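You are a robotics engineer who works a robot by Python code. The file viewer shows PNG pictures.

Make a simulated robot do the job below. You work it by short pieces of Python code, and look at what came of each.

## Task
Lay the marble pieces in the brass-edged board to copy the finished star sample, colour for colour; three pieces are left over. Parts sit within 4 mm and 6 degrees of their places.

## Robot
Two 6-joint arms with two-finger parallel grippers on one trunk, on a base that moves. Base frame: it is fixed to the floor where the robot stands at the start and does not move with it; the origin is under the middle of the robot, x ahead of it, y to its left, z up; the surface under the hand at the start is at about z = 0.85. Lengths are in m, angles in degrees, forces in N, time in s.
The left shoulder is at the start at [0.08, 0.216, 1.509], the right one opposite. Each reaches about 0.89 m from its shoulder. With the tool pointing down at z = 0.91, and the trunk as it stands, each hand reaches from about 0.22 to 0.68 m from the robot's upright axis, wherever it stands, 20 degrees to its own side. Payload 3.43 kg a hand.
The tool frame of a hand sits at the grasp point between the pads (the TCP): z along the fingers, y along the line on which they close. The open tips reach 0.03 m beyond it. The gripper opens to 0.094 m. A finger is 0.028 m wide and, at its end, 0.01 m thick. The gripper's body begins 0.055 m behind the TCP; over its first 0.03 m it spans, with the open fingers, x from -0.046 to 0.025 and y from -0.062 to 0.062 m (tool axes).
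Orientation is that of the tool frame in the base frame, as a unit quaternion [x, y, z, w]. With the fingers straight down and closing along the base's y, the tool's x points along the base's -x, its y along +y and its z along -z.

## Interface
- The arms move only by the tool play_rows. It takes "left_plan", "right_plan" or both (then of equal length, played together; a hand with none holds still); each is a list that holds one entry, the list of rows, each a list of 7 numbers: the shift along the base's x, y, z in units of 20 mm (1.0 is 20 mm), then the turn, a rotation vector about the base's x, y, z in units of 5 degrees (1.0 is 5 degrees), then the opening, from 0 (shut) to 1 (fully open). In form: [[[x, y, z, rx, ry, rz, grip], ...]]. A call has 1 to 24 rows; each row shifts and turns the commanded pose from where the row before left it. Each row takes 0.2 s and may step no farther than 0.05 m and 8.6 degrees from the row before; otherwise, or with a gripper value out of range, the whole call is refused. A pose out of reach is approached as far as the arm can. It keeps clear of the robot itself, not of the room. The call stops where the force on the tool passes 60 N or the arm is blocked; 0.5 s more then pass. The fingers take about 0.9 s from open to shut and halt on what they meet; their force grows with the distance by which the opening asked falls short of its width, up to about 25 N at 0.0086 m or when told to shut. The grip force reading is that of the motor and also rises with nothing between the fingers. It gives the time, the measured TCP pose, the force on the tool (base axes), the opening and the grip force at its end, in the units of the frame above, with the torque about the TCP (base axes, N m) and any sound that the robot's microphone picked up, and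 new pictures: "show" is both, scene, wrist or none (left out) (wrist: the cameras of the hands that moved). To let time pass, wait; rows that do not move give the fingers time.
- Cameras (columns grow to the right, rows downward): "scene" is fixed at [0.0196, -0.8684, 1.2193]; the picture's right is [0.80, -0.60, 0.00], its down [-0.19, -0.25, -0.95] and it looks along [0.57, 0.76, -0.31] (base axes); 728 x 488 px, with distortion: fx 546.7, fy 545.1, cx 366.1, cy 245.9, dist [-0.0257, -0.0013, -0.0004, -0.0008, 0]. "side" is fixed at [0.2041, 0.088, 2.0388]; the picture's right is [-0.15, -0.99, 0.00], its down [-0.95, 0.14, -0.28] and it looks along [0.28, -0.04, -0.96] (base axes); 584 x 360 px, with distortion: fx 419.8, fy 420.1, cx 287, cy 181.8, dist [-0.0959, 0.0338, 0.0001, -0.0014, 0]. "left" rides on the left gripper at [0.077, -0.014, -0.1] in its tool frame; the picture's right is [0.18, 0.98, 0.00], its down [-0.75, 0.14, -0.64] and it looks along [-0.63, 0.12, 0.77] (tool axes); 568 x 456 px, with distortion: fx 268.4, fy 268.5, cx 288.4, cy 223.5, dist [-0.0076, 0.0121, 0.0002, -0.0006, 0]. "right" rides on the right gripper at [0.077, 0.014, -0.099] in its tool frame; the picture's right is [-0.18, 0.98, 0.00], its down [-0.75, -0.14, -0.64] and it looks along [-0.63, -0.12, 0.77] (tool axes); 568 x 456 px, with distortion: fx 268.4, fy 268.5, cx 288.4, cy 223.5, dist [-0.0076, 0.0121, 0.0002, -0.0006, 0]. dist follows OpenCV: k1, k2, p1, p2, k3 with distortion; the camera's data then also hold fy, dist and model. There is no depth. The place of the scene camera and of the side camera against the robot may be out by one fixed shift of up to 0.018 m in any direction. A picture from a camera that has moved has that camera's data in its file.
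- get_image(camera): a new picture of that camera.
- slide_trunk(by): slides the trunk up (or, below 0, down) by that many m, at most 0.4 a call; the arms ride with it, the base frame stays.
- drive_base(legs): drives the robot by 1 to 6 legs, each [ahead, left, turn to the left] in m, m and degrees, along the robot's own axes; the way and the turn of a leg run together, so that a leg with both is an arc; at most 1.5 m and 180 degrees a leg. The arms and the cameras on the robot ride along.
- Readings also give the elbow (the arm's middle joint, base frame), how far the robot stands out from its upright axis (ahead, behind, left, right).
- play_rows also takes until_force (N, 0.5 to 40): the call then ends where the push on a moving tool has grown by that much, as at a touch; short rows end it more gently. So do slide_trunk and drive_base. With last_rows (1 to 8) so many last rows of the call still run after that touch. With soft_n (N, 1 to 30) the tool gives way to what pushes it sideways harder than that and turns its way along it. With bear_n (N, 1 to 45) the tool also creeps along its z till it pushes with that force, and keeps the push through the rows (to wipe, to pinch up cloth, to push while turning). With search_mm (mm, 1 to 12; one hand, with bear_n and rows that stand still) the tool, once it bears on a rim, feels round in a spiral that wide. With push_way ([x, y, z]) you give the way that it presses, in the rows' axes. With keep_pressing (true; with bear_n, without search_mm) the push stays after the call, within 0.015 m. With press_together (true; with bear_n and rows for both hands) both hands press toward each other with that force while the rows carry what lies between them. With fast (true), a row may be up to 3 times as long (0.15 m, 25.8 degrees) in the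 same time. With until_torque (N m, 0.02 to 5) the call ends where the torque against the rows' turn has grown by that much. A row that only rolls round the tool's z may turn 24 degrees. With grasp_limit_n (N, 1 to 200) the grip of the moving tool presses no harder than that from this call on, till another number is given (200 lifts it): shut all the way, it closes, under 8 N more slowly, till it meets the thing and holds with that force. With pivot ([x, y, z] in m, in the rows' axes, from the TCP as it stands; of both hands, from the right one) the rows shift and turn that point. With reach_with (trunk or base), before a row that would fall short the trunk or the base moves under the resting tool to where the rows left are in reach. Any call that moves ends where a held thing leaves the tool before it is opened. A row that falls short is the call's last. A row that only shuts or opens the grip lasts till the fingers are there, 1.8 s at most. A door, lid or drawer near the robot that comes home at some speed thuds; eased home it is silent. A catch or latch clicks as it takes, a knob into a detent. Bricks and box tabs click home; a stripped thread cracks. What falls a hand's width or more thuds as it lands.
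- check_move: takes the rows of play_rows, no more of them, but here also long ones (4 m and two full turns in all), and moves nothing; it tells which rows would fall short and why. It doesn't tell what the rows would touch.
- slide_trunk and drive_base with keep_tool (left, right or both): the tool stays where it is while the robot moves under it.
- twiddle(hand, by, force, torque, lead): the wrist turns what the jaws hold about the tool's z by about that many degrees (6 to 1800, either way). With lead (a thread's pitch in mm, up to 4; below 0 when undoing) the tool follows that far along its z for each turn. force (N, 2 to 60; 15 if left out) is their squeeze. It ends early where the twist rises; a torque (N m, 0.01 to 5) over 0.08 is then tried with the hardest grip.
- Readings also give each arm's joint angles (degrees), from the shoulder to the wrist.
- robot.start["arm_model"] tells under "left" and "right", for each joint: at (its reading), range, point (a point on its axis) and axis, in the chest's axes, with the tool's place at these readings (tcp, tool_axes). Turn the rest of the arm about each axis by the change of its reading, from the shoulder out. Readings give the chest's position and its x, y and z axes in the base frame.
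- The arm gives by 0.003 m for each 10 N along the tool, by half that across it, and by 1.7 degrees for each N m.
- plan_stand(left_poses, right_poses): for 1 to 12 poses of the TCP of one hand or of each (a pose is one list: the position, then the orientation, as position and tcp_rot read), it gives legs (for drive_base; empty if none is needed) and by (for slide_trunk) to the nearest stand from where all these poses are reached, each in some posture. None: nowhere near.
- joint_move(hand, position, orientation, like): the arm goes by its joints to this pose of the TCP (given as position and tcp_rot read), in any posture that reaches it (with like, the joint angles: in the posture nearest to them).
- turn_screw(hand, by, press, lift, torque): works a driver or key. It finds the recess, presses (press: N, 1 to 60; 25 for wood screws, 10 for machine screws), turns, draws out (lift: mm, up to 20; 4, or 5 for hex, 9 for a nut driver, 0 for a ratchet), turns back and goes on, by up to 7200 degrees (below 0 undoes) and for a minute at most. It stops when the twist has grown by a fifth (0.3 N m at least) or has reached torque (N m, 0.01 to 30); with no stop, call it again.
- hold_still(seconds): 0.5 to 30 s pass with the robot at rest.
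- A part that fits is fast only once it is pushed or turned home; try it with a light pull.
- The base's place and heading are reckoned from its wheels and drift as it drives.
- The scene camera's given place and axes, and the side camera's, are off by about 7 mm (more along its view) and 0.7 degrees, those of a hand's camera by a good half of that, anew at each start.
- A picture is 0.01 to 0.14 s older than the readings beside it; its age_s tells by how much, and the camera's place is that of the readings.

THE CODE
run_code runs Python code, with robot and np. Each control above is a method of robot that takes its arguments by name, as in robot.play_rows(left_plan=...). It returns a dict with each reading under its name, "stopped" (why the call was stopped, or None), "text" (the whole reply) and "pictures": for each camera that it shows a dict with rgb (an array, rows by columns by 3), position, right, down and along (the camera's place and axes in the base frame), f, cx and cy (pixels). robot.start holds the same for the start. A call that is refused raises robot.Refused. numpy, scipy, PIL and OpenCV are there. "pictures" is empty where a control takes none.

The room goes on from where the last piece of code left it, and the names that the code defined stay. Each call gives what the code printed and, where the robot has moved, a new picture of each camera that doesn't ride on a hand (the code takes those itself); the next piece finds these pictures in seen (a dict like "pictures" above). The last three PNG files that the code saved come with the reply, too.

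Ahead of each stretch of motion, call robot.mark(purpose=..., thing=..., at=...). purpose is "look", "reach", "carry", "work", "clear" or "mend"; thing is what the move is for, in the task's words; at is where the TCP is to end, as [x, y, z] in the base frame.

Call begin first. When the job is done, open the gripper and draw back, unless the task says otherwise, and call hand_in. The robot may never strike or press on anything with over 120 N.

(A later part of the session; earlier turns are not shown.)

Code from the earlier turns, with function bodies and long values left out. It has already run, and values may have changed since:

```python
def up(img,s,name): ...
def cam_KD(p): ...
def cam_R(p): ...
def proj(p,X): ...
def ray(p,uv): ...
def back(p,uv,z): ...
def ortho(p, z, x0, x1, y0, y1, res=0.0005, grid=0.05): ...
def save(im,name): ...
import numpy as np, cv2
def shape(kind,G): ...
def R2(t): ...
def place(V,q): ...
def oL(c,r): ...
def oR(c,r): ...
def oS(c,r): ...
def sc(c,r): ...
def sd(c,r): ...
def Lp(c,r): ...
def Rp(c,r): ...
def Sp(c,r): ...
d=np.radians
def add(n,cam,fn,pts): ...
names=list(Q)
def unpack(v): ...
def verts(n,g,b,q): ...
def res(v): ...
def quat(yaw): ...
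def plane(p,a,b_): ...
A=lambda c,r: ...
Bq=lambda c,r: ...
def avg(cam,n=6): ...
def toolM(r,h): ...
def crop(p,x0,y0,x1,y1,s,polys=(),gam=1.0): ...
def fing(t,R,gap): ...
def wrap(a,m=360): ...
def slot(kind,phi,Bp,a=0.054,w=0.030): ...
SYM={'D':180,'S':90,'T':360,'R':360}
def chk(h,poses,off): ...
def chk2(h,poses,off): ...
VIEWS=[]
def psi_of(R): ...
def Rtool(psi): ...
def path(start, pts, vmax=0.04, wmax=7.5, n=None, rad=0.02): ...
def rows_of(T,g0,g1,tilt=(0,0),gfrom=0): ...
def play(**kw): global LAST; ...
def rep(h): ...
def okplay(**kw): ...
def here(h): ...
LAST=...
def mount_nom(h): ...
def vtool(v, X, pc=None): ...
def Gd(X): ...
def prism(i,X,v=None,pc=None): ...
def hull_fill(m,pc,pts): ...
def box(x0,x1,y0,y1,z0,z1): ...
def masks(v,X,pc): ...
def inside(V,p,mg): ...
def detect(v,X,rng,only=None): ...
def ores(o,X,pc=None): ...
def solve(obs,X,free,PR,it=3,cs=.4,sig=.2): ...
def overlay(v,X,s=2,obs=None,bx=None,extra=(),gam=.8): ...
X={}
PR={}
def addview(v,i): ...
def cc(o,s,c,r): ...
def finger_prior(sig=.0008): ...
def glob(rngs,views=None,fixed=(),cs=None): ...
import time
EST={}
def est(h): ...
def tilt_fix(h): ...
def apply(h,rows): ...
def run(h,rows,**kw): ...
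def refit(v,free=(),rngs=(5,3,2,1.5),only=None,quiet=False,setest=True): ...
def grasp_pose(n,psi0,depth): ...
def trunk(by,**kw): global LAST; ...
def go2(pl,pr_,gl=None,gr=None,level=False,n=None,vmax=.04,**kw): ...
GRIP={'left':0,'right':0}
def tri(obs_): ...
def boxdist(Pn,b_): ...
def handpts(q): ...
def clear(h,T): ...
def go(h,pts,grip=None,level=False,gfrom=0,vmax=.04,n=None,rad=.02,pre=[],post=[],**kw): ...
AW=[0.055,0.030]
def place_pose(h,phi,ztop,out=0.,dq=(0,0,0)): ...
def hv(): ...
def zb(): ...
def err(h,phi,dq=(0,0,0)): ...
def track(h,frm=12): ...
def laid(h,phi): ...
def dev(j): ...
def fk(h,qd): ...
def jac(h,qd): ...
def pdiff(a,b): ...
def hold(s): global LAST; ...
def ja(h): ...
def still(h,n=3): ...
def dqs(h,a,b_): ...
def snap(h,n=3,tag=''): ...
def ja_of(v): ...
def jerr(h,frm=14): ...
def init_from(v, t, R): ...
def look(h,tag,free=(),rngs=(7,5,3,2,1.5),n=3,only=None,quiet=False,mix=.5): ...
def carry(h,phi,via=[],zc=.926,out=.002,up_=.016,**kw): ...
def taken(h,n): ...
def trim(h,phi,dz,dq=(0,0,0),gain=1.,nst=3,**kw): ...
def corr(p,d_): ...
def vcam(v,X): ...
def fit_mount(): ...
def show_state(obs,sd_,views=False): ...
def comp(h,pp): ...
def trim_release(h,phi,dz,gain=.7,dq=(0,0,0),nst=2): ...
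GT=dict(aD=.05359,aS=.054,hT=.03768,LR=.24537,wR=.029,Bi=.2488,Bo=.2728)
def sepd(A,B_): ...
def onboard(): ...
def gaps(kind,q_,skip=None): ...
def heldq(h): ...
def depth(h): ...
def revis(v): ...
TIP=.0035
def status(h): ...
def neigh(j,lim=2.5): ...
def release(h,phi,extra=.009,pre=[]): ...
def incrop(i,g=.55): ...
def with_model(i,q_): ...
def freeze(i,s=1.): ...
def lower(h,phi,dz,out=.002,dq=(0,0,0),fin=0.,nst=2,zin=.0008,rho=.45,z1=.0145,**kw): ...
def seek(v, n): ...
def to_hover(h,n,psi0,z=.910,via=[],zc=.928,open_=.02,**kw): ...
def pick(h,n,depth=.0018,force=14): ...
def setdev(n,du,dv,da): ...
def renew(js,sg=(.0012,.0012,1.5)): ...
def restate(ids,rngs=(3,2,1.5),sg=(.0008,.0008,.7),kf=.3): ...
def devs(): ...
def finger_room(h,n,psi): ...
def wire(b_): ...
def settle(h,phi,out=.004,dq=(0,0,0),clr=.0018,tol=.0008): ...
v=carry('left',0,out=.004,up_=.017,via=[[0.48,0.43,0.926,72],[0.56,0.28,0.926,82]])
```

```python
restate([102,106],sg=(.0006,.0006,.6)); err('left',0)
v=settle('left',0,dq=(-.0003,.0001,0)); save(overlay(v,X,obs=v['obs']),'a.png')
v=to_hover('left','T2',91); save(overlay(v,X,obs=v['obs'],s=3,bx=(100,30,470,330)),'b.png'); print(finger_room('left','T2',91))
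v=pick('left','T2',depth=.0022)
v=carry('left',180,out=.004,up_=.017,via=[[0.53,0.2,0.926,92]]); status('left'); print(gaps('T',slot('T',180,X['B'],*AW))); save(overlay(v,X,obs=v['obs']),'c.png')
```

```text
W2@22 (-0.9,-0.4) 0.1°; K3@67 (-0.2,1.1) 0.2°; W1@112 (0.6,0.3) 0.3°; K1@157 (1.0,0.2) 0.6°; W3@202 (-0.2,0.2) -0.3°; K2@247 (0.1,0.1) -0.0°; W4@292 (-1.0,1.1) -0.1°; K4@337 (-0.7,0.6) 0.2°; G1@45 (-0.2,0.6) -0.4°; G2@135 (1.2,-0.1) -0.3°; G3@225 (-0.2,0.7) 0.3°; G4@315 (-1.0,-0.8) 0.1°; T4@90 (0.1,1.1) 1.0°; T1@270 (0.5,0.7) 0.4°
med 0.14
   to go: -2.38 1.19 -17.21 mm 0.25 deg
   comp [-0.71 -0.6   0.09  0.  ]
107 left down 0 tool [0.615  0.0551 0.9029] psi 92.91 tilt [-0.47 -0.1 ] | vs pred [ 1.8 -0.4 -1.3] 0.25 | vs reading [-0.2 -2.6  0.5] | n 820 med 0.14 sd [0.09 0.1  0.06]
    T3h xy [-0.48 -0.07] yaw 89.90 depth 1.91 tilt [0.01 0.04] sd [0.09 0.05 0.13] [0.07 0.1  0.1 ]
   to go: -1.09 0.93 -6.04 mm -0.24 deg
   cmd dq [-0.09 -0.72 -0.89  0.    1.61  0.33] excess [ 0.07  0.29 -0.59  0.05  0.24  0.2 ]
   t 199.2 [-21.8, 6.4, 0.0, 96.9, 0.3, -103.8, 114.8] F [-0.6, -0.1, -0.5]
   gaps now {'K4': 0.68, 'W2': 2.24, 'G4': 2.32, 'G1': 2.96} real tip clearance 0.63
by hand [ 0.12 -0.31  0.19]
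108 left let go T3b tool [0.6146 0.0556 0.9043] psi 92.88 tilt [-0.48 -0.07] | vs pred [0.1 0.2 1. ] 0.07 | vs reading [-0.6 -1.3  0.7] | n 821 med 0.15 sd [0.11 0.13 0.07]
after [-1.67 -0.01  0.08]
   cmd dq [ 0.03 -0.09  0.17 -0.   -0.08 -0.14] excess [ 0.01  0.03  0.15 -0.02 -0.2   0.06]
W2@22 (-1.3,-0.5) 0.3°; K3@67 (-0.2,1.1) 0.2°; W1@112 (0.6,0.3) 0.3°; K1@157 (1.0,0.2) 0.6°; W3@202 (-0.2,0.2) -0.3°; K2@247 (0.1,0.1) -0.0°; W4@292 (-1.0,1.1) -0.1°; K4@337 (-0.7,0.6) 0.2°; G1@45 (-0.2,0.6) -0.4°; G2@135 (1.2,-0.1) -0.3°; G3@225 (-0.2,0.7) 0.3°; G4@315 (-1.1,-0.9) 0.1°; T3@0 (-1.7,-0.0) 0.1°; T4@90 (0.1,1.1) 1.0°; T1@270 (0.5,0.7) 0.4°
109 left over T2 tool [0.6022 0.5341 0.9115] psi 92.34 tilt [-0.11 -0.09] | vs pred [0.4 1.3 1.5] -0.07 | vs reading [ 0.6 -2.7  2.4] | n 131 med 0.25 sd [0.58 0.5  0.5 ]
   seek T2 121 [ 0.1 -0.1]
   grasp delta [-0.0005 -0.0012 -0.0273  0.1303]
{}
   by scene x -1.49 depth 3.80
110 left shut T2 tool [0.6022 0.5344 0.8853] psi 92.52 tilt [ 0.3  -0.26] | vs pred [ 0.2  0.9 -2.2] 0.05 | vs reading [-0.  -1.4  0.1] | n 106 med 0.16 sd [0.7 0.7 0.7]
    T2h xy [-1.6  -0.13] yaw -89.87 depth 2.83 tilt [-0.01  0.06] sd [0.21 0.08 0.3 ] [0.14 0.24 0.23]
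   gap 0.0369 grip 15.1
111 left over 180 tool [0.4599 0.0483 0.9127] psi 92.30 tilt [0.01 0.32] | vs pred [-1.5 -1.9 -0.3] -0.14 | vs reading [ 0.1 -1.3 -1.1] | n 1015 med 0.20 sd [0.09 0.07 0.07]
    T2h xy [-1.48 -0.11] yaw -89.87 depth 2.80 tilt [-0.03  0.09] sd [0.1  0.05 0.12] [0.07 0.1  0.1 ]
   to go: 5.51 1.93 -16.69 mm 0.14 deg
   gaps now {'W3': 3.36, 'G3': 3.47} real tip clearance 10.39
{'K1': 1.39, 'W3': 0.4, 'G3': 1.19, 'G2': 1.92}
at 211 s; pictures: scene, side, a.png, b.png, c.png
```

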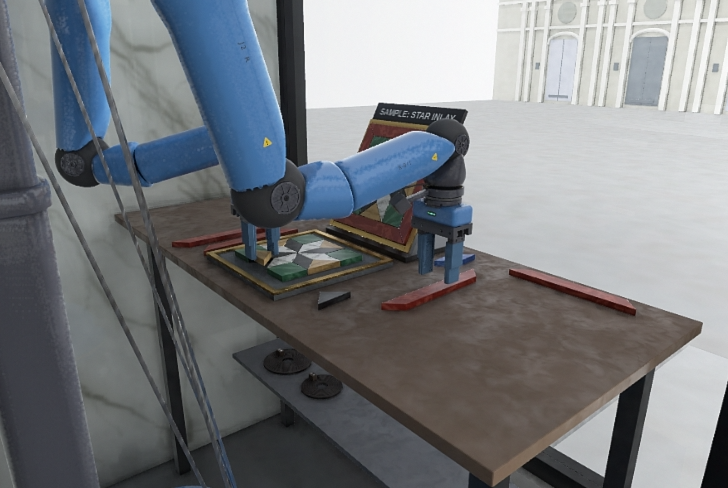

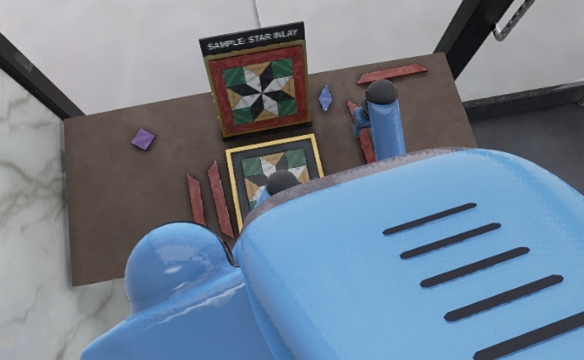

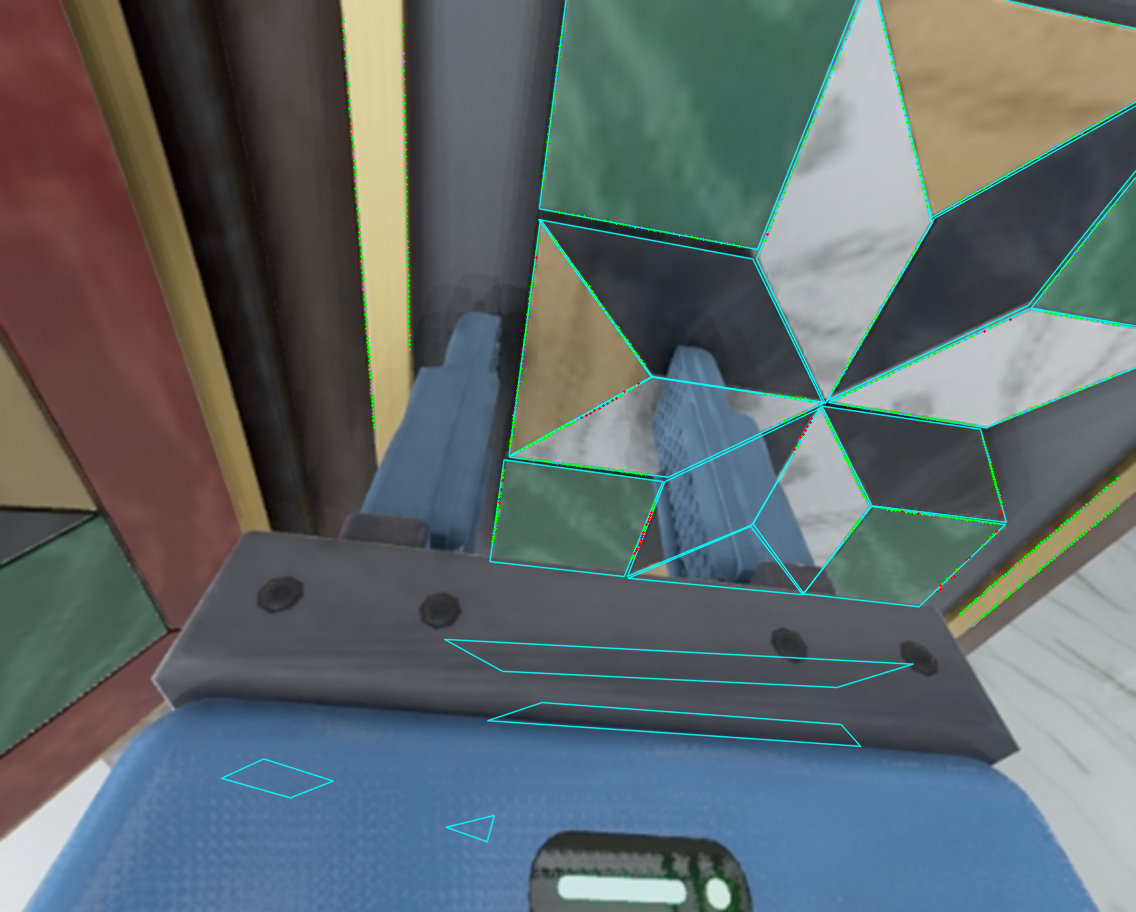

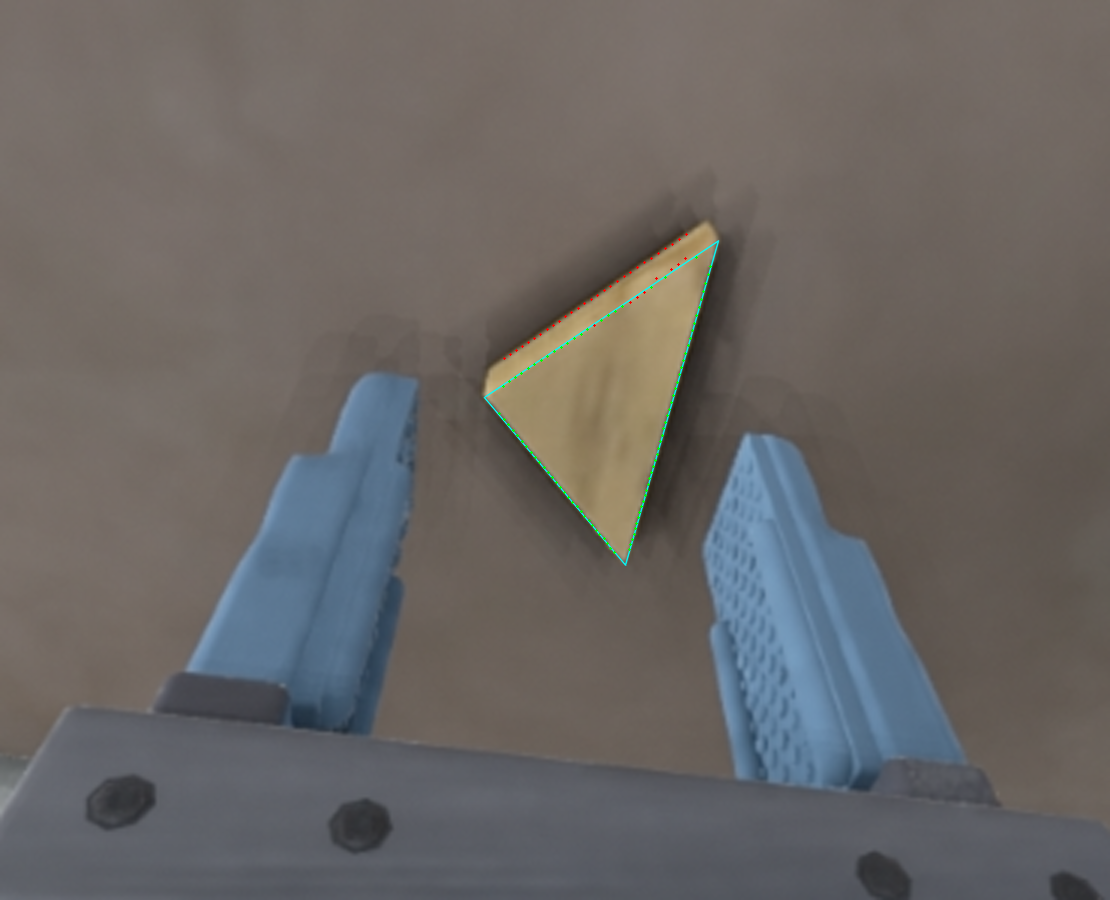

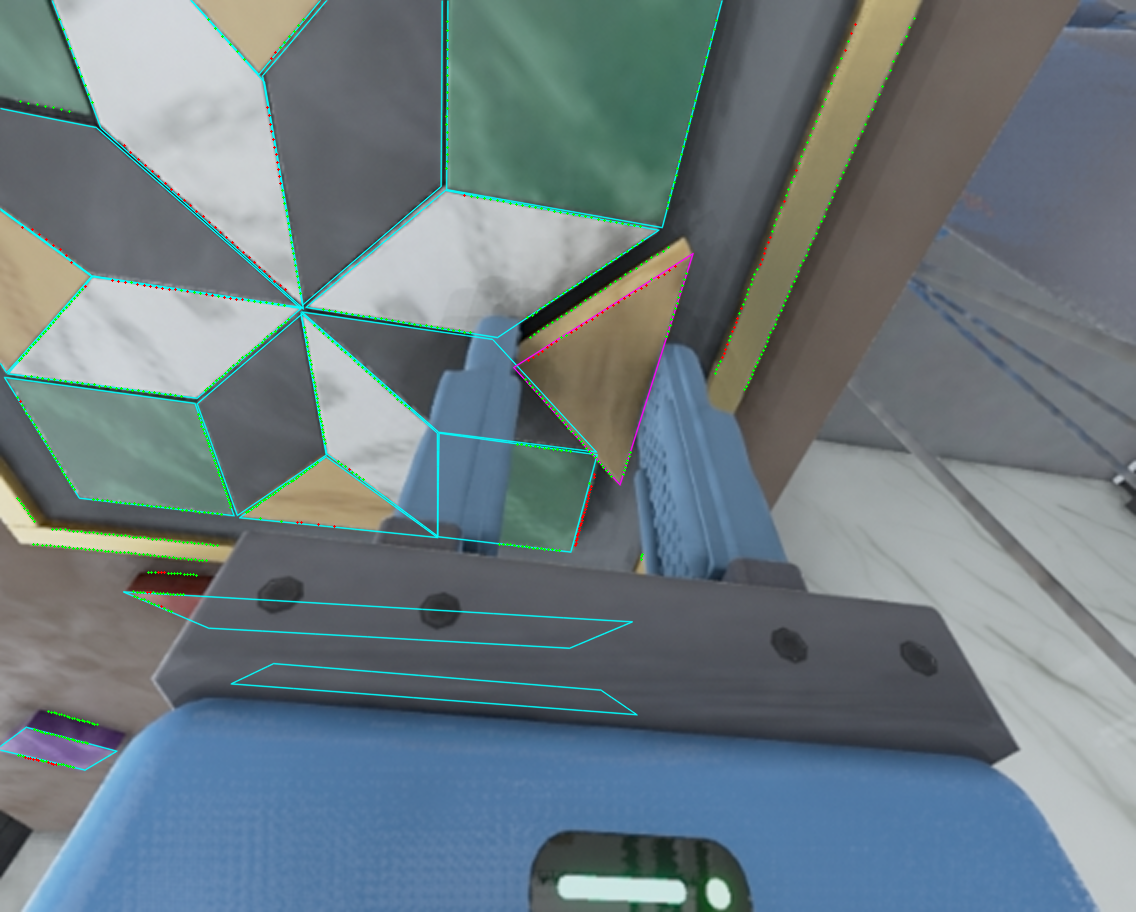

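```python
restate([108,111],sg=(.0006,.0006,.6)); err('left',180); print(gaps('T',slot('T',180,X['B'],*AW)))
v=settle('left',180,dq=(0,.0003,0)); restate([v['id']],sg=(.0004,.0004,.4)); save(overlay(v,X,obs=v['obs']),'a.png'); up(v['p']['rgb'],2,'c.png')
v=to_hover('left','R1',7,open_=.016); save(overlay(v,X,obs=v['obs']),'b.png'); print(finger_room('left','R1',7))
```

```text
W2@22 (-1.1,-0.2) 0.3°; K3@67 (-0.2,1.1) 0.2°; W1@112 (0.5,0.6) 0.3°; K1@157 (1.1,0.3) 0.6°; W3@202 (-0.1,0.2) -0.3°; K2@247 (0.1,0.1) -0.0°; W4@292 (-0.8,1.1) -0.0°; K4@337 (-0.7,0.6) 0.2°; G1@45 (-0.3,0.7) -0.7°; G2@135 (0.1,0.2) -0.3°; G3@225 (-0.1,0.7) 0.5°; G4@315 (-1.0,-0.7) 0.0°; T3@0 (-1.7,0.1) 0.2°; T4@90 (-0.4,0.9) 0.9°; T1@270 (0.7,0.7) 0.0°
med 0.15
   to go: 5.41 1.93 -16.82 mm 0.07 deg
{'K1': 1.43, 'W3': 0.41, 'G3': 1.27, 'G2': 2.05}
   comp [-0.63 -0.84  0.    0.  ]
112 left down 180 tool [0.4653 0.0497 0.9044] psi 92.37 tilt [-0.01  0.31] | vs pred [0.6 0.  0.3] -0.08 | vs reading [ 0.  -1.4  1.5] | n 935 med 0.16 sd [0.08 0.07 0.06]
    T2h xy [-1.38 -0.07] yaw -89.87 depth 2.82 tilt [-0.02  0.1 ] sd [0.1  0.05 0.12] [0.07 0.1  0.1 ]
   to go: 0.13 0.74 -8.42 mm 0.08 deg
   cmd dq [ 0.84  0.31 -1.84 -0.    1.53 -0.77] excess [ 0.06  0.06  0.   -0.02 -0.03 -0.14]
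   t 212.9 [-35.5, -14.0, 0.0, 118.4, -0.2, -104.7, 127.9] F [0.5, 1.1, 0.5]
   gaps now {'K1': 1.68, 'W3': 0.37, 'G3': 1.01, 'G2': 2.31} real tip clearance 2.10
by hand [ 0.06 -0.41 -0.08]
113 left let go T2b tool [0.4655 0.0495 0.9042] psi 92.37 tilt [-0.03  0.32] | vs pred [ 0.2 -0.1 -0.2] 0.01 | vs reading [ 0.  -1.5  1.5] | n 926 med 0.12 sd [0.1  0.08 0.06]
after [ 0.11 -0.56 -0.52]
W2@22 (-1.1,-0.2) 0.3°; K3@67 (-0.2,1.1) 0.2°; W1@112 (0.5,0.6) 0.3°; K1@157 (1.1,0.3) 0.6°; W3@202 (0.4,0.2) -0.4°; K2@247 (0.1,0.1) -0.0°; W4@292 (-0.8,1.1) -0.0°; K4@337 (-0.7,0.6) 0.2°; G1@45 (-0.3,0.7) -0.7°; G2@135 (0.0,0.2) -0.2°; G3@225 (-0.1,0.7) 0.5°; G4@315 (-1.0,-0.7) 0.0°; T3@0 (-1.7,0.1) 0.2°; T4@90 (-0.4,0.9) 0.9°; T2@180 (0.1,-0.6) -0.5°; T1@270 (0.7,0.7) 0.0°
W2@22 (-0.8,-0.2) 0.3°; K3@67 (-0.2,1.1) 0.2°; W1@112 (0.6,0.6) 0.4°; K1@157 (1.1,0.3) 0.6°; W3@202 (0.5,0.1) -0.3°; K2@247 (0.1,0.1) -0.0°; W4@292 (-0.6,0.9) 0.1°; K4@337 (-0.7,0.6) 0.2°; G1@45 (-0.0,0.7) -0.5°; G2@135 (0.1,0.1) -0.2°; G3@225 (0.0,0.7) 0.4°; G4@315 (-1.0,-0.8) 0.1°; T3@0 (-1.2,0.6) 0.2°; T4@90 (-0.3,0.8) 1.0°; T2@180 (0.2,-0.6) -0.5°; T1@270 (0.9,0.5) 0.1°
med 0.11
114 left over R1 tool [0.5177 0.2317 0.9097] psi 6.69 tilt [ 0.08 -0.29] | vs pred [-1.8  2.1 -0.3] 0.24 | vs reading [-2.6  0.3  2.1] | n 940 med 0.20 sd [0.12 0.12 0.1 ]
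   seek R1 235 [-0. -0.]
   grasp delta [ 0.0018 -0.0022 -0.0255 -0.0732]
{'R2': 19.0, 'board': 7.2}
at 217 s; pictures: scene, side, a.png, c.png, b.png
```

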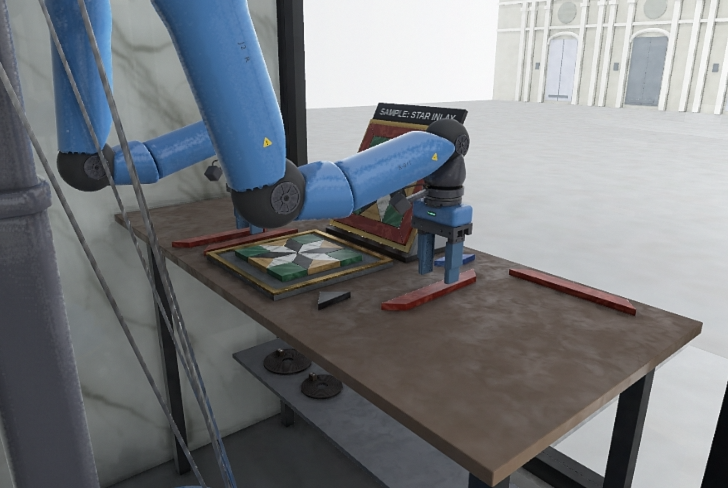

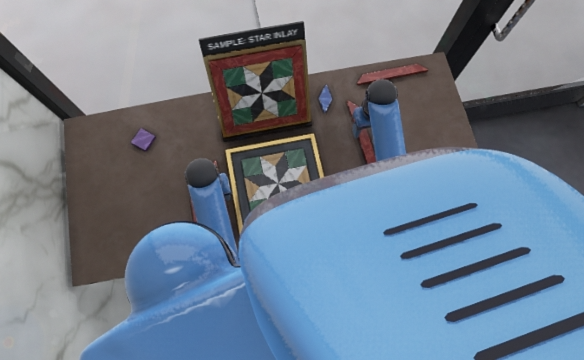

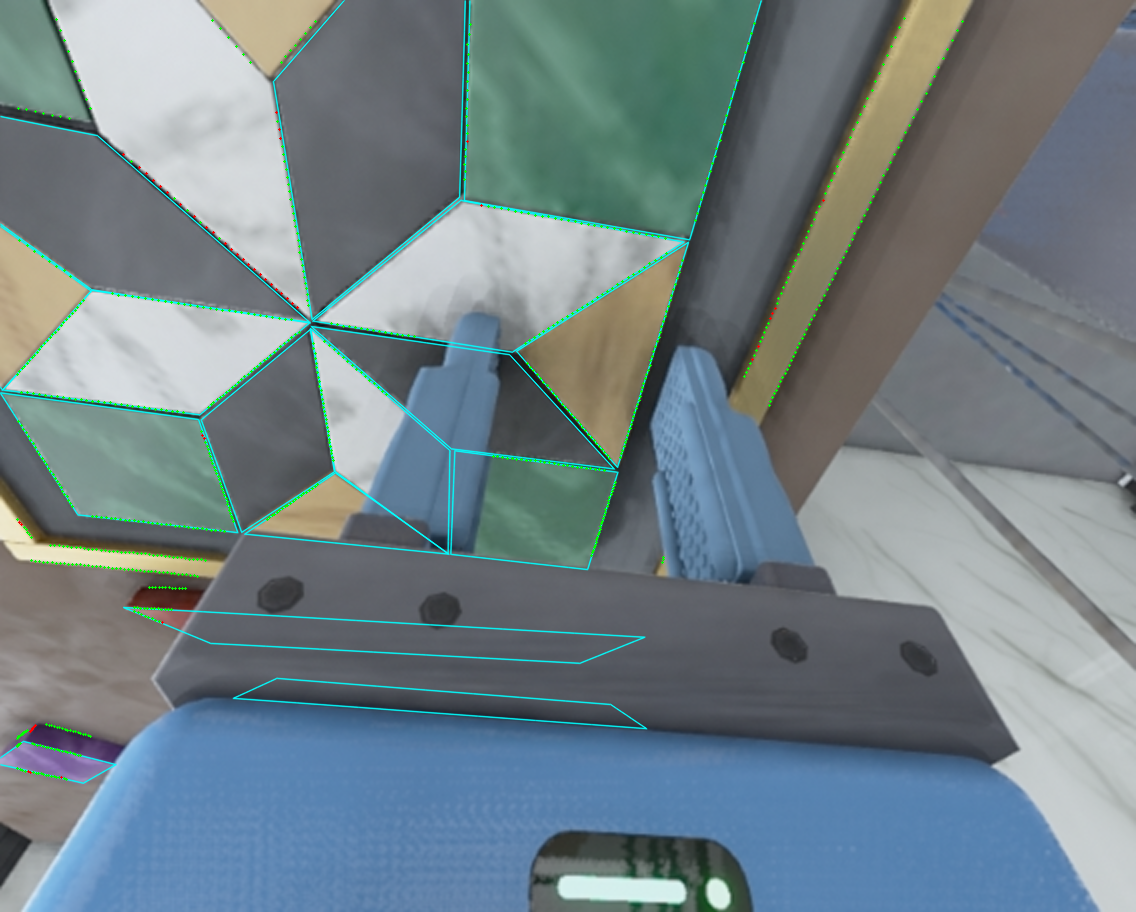

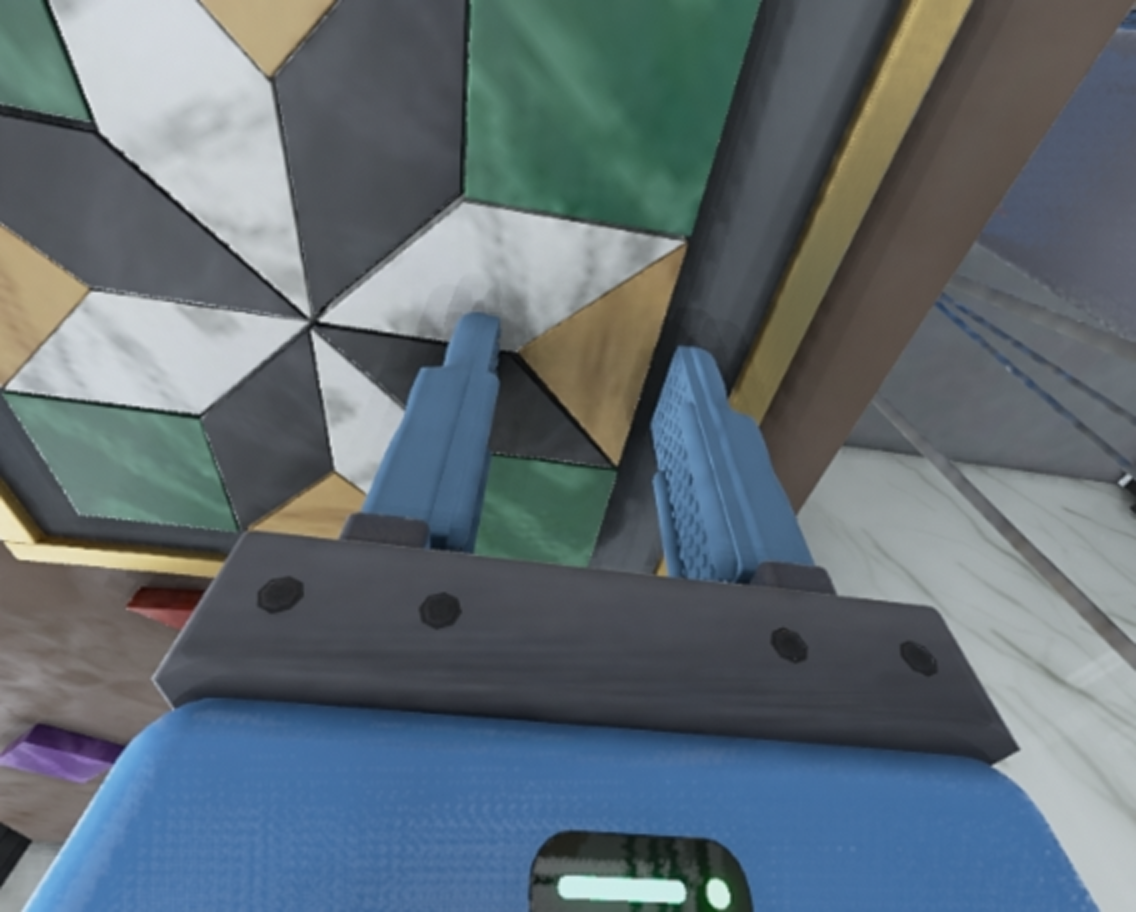

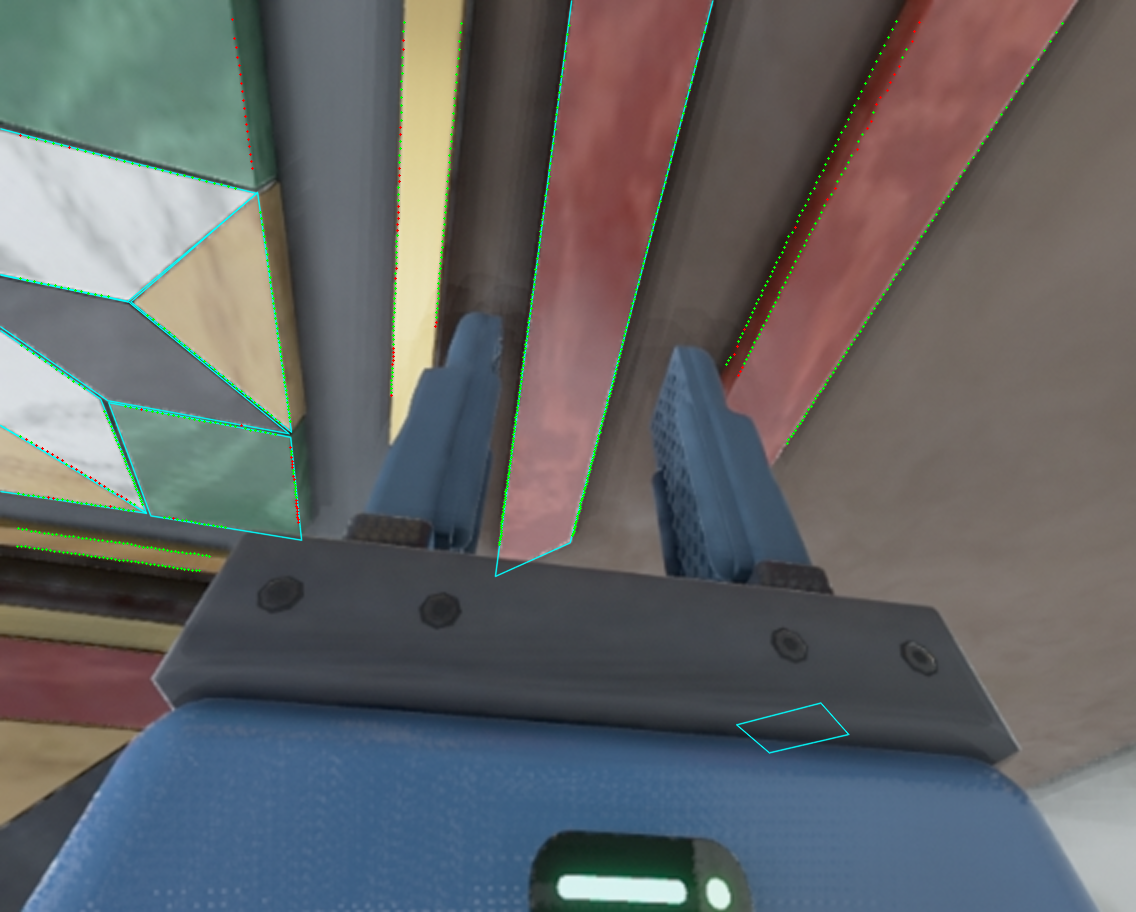

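```python
t0=time.time()
tabl=names+['I','O']; vs=[v for v in hv() if not v['tag'].startswith(('trim','down'))]
ob=sum([detect(v,X,2,tabl) for v in vs],[])
ob=[o for o in ob if o['i'][0]!='K']
fr=['v%d'%v['id'] for v in vs]+[n for n in names if n[0]!='K']+['B','e0']
X2={k:np.array(x) for k,x in X.items()}; pr={k:(X[k].copy(),[.002,.002,d(1)]) for k in names+['B']}; pr['e0']=PR['e0']
for v in vs: pr['v%d'%v['id']]=PR['v%d'%v['id']]
s=solve(ob,X2,fr,pr,it=3); print(time.time()-t0)
print('B',((X2['B']-X['B'])*[1000,1000,57.3]).round(2))
for n in('R1','R2','R3','R4','XB','XT','XP'):
    print(n,X2[n].round(4),'change',((X2[n]-X[n])*[1000,1000,57.3]).round(2),'sd',(s[n]*[1000,1000,57.3]).round(2))
    if n[0]=='R':
        for k in(0,2):
            rr=[(o['v']['id'],round(float(np.median(ores(o,X2)[(o['k']==k)&(o['lev']==0)])),1)) for o in ob if o['i']==n and ((o['k']==k)&(o['lev']==0)).sum()>5]; print('   end',k,rr)
```

```text
12.537511348724365
B [-0.01  0.6   0.  ]
R1 [0.5194 0.23   1.6848] change [-0.18  0.45 -0.08] sd [0.11 0.09 0.02]
   end 0 [(70, 0.0), (72, 0.2)]
   end 2 [(0, -0.2), (2, -0.2), (20, -0.2), (23, -0.0), (36, -0.1), (73, 0.3), (80, 0.4), (81, 0.5), (82, -0.1), (84, -0.1), (85, 0.1), (92, 0.1), (93, 0.2), (94, 0.2), (96, 0.2), (100, -0.0), (102, -0.2), (111, 0.2), (113, 0.3)]
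R2 [ 0.4893  0.2967 -1.5206] change [-0.01  0.52  0.07] sd [0.11 0.1  0.04]
   end 0 [(0, -0.1), (2, -0.2), (4, -0.0), (41, 0.2), (43, 0.2), (73, -0.0), (80, 0.0), (81, -0.0), (82, 0.4), (84, 0.5), (85, -0.0), (92, 0.7), (93, 0.0)]
   end 2 []
R3 [ 0.658  -0.2269 -1.4757] change [ 0.26 -0.89  0.04] sd [0.16 0.11 0.04]
   end 0 [(1, -0.3), (3, -0.3), (41, 0.2), (43, 0.3), (94, -0.1), (96, 0.0)]
   end 2 [(1, -0.1), (36, -0.0), (38, -0.1), (56, -0.1), (62, -0.1), (79, -0.0), (86, -0.0), (87, -0.0), (88, -0.2), (90, 0.1)]
R4 [ 0.8553 -0.3648  0.0726] change [0.49 0.29 0.13] sd [0.18 0.19 0.06]
   end 0 [(41, 0.0), (91, 0.1), (94, -0.2), (96, -0.2), (98, 0.1)]
   end 2 [(75, 0.0), (79, -0.0), (86, -0.1), (91, -0.0), (98, 0.2), (99, 0.1)]
XB [ 0.797  -0.1356 -0.222 ] change [-0.23  0.59 -0.05] sd [0.19 0.14 0.12]
XT [ 0.4837 -0.1422  1.7356] change [-0.21  0.64  0.  ] sd [0.12 0.1  0.08]
XP [ 0.7461  0.4443 -0.668 ] change [-0.01  0.4  -0.01] sd [0.13 0.12 0.07]
at 217 s; pictures: none, as the robot has not moved
```

```python
v=VIEWS[114]
print(v['tag'],est('left'),est('right'),GRIP)
for n in ['R1','R2','R3','R4']: print(n,X[n][:2].round(4),np.degrees(X[n][2]).round(2), X2[n][:2].round(4), np.degrees(X2[n][2]).round(2))
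print(X['B'],X2['B'],AW,GT,Gd(X))
for ph in (0,90,180,270): print(ph,slot('R',ph,X['B'],*AW))
print(grasp_pose('R1',7,.0023),finger_room('left','R1',7))
save(overlay(v,X,obs=v['obs'],s=2),'a.png')
save(up(avg('side')['rgb'],2,'b.png') if False else cv2.resize(seen['side']['rgb'],None,fx=2,fy=2,interpolation=cv2.INTER_CUBIC),'b.png')
save(cv2.resize(seen['scene']['rgb'],None,fx=2,fy=2,interpolation=cv2.INTER_CUBIC),'c.png')
```

```text
over R1 [0.51770156 0.23167694 0.90965639 6.68834133] [ 0.65798815 -0.22740482  0.91045208  4.79589478] {'left': 0.4819148936170213, 'right': 0.524468085106383}
R1 [0.5195 0.2295] 96.62 [0.5194 0.23  ] 96.53
R2 [0.4893 0.2962] -87.19 [0.4893 0.2967] -87.12
R3 [ 0.6578 -0.226 ] -84.6 [ 0.658  -0.2269] -84.55
R4 [ 0.8548 -0.3651] 4.03 [ 0.8553 -0.3648] 4.16
[0.53992846 0.05206272 0.04489067] [0.53991746 0.05266541 0.04491075] [0.055, 0.03] {'aD': 0.05359, 'aS': 0.054, 'hT': 0.03768, 'LR': 0.24537, 'wR': 0.029, 'Bi': 0.2488, 'Bo': 0.2728} {'aD': np.float64(0.05371978887485393), 'aS': np.float64(0.05413144630896678), 'hT': np.float64(0.037809627320504455), 'LR': np.float64(0.24540381658691124), 'wR': np.float64(0.02922229324928935), 'th': np.float64(0.011395114812494151), 'zt': np.float64(0.8591402513115654), 'zb': np.float64(0.8688032745861376), 'Bi': np.float64(0.24868621078325423), 'Bo': np.float64(0.27263930175042184), 'zr': np.float64(0.8617920587311652)}
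0 [0.64870964 0.05694926 3.18648333]
90 [0.53504192 0.16084389 4.75727965]
180 [0.43114729 0.04717617 6.32807598]
270 [ 0.54481501 -0.05671846  7.89887231]
[0.51953451 0.22950212 0.88684025 6.61515352] {'R2': 19.0, 'board': 7.2}
at 217 s; pictures: a.png, b.png, c.png
```

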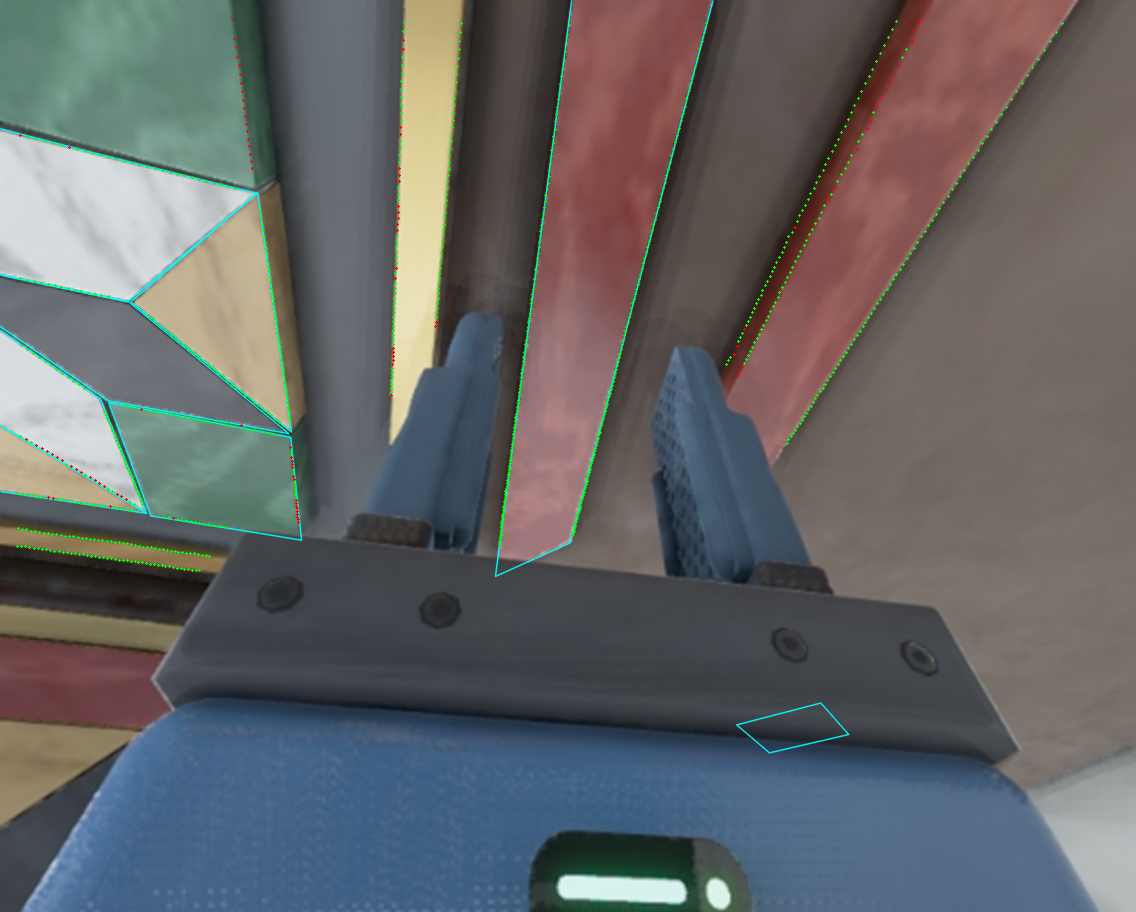

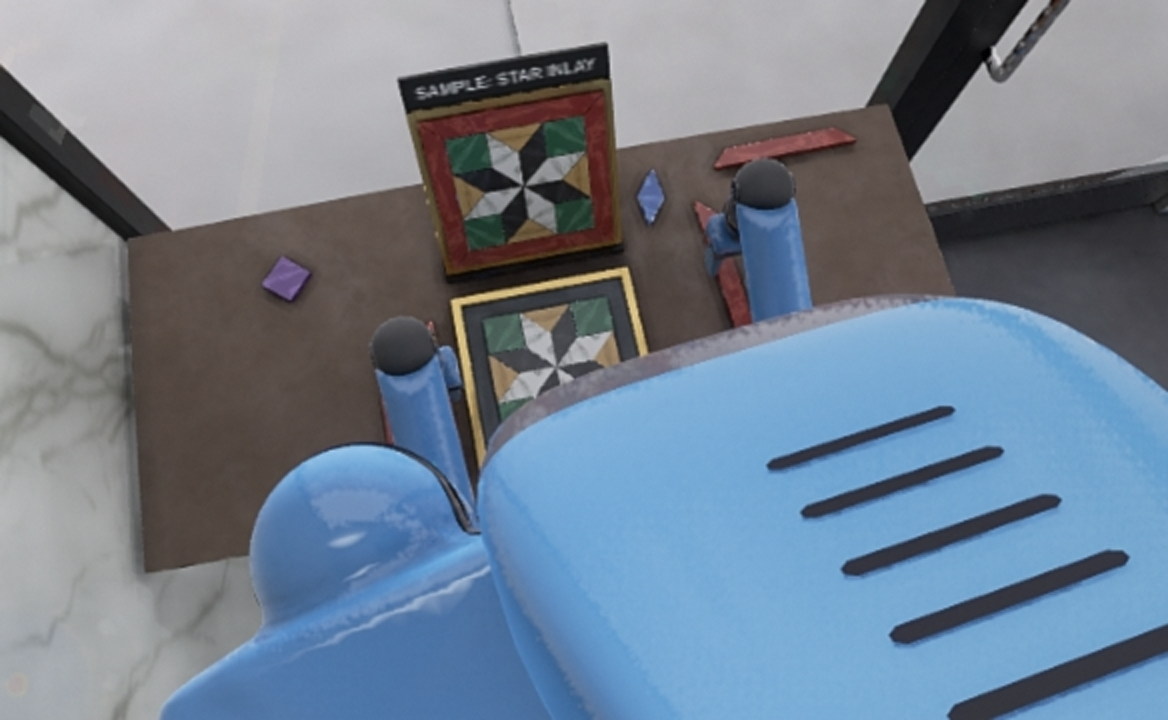

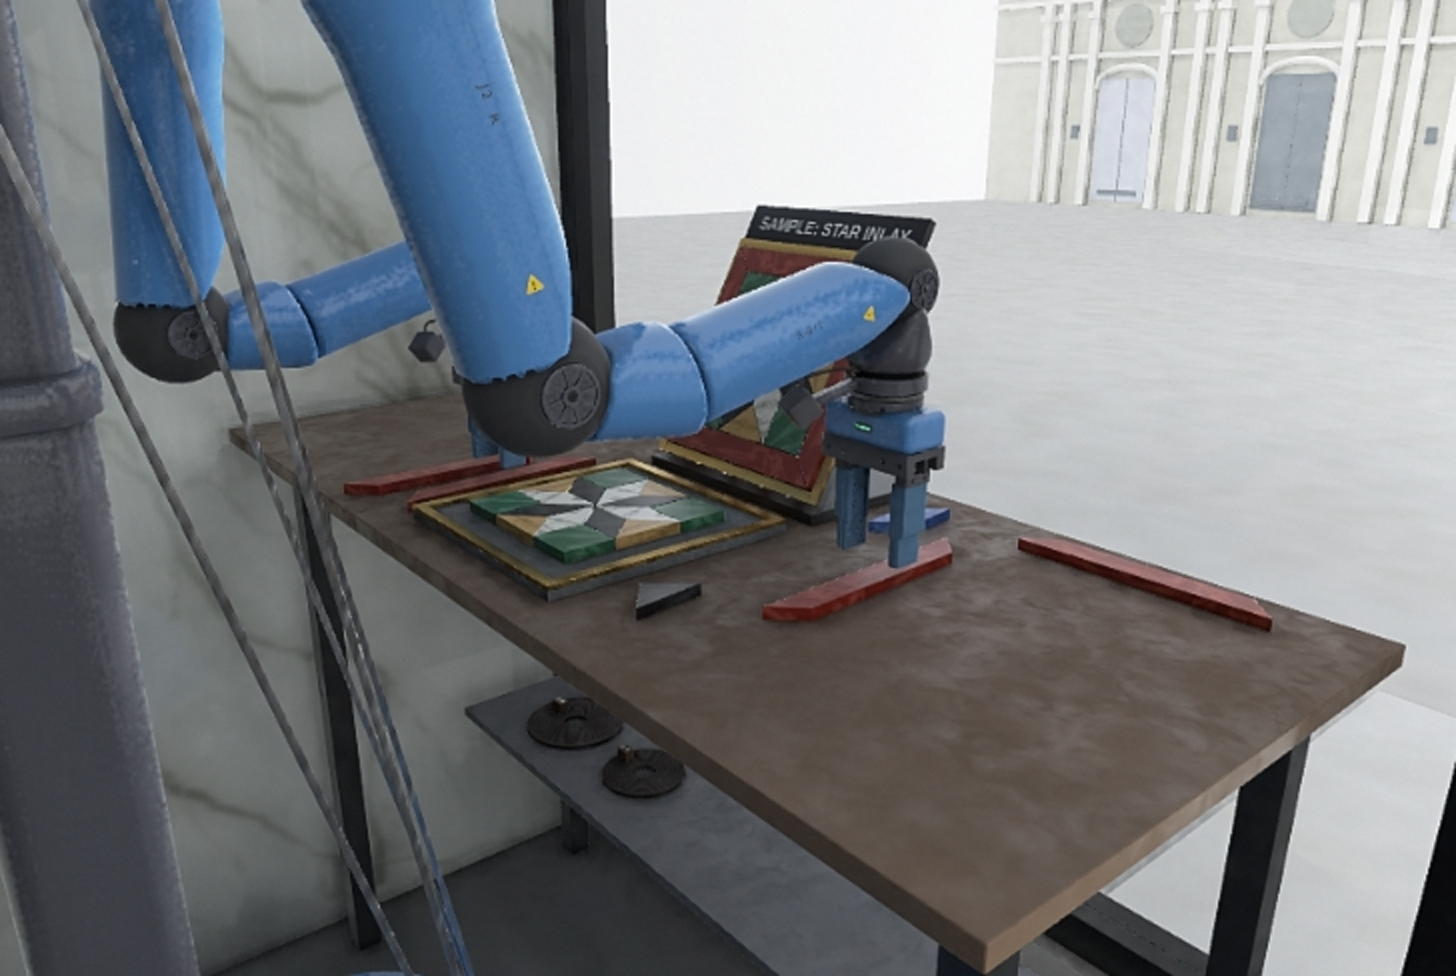

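```python
print(clear.__doc__)
v=pick('left','R1',depth=.0021,force=18)
save(overlay(v,X,obs=v['obs'],s=2),'a.png'); ja('left')
```

```text
None
   by scene x 0.03 depth 1.57
115 left shut R1 tool [0.5194 0.2305 0.8876] psi 6.69 tilt [-0.09  0.21] | vs pred [0.7 0.1 0.7] 0.07 | vs reading [-1.6 -1.2  1.1] | n 796 med 0.22 sd [0.11 0.11 0.09]
    R1h xy [ 0.04 -0.1 ] yaw 90.04 depth 1.74 tilt [0.01 0.04] sd [1.   0.07 0.3 ] [0.07 0.25 0.22]
   gap 0.0287 grip 14.4
   t 220.0 [5.5, -13.2, 0.0, 114.7, -0.2, -101.5, 1.2] F [-0.8, -0.4, 0.0]
at 220 s; pictures: scene, side, a.png
```

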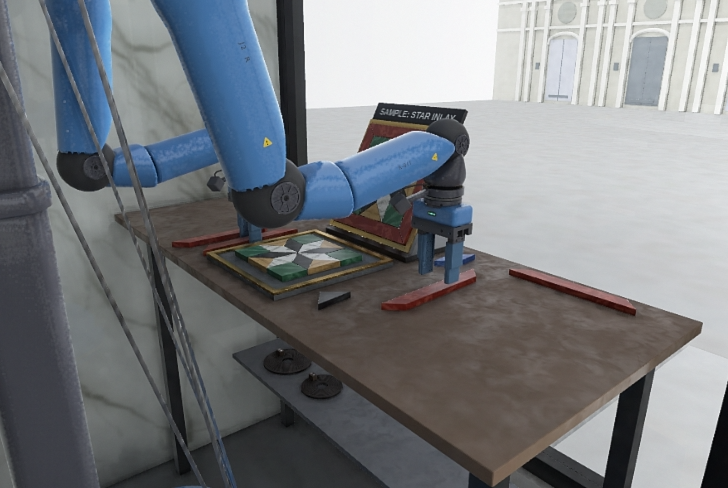

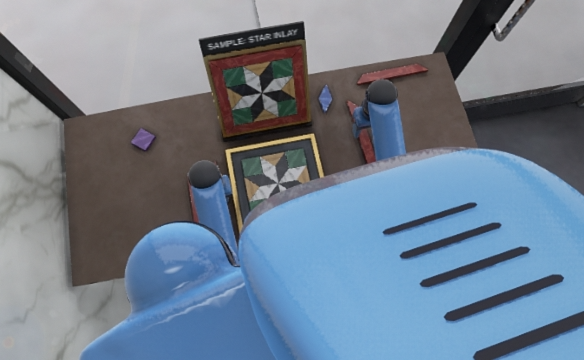

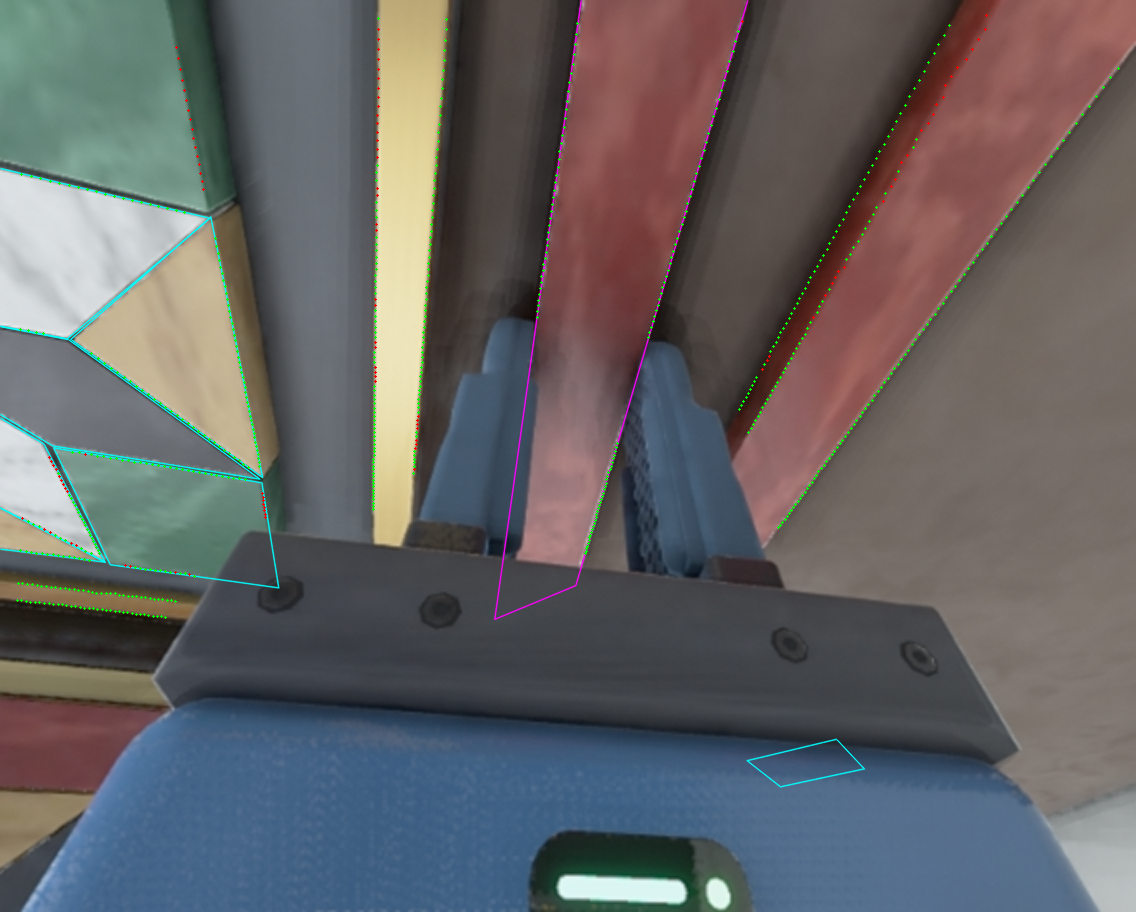

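```python
print(SYM)
v=carry('left',270,out=.003,up_=.017); ja('left'); status('left')
save(overlay(v,X,obs=v['obs'],s=2),'a.png')
```

```text
{'D': 180, 'S': 90, 'T': 360, 'R': 360}
116 left over 270 tool [ 0.5439 -0.0592  0.913 ] psi 2.28 tilt [0.28 0.14] | vs pred [-1.   0.5 -1.1] -0.26 | vs reading [-1.1 -0.7 -1.4] | n 1155 med 0.25 sd [0.08 0.1  0.04]
    R1h xy [ 0.04 -0.11] yaw 90.04 depth 1.79 tilt [0.02 0.05] sd [0.15 0.05 0.14] [0.05 0.1  0.1 ]
   to go: 0.90 2.55 -15.99 mm 0.26 deg
   t 222.7 [-41.8, 6.5, 0.0, 98.8, -0.2, -105.0, 44.1] F [-0.7, 0.6, -1.6]
   gaps now {'T1': 3.86, 'W4': 5.25, 'K2': 4.03, 'G4': 2.78, 'G3': 3.49, 'rim': -1.98} real tip clearance 10.70
at 223 s; pictures: scene, side, a.png
```

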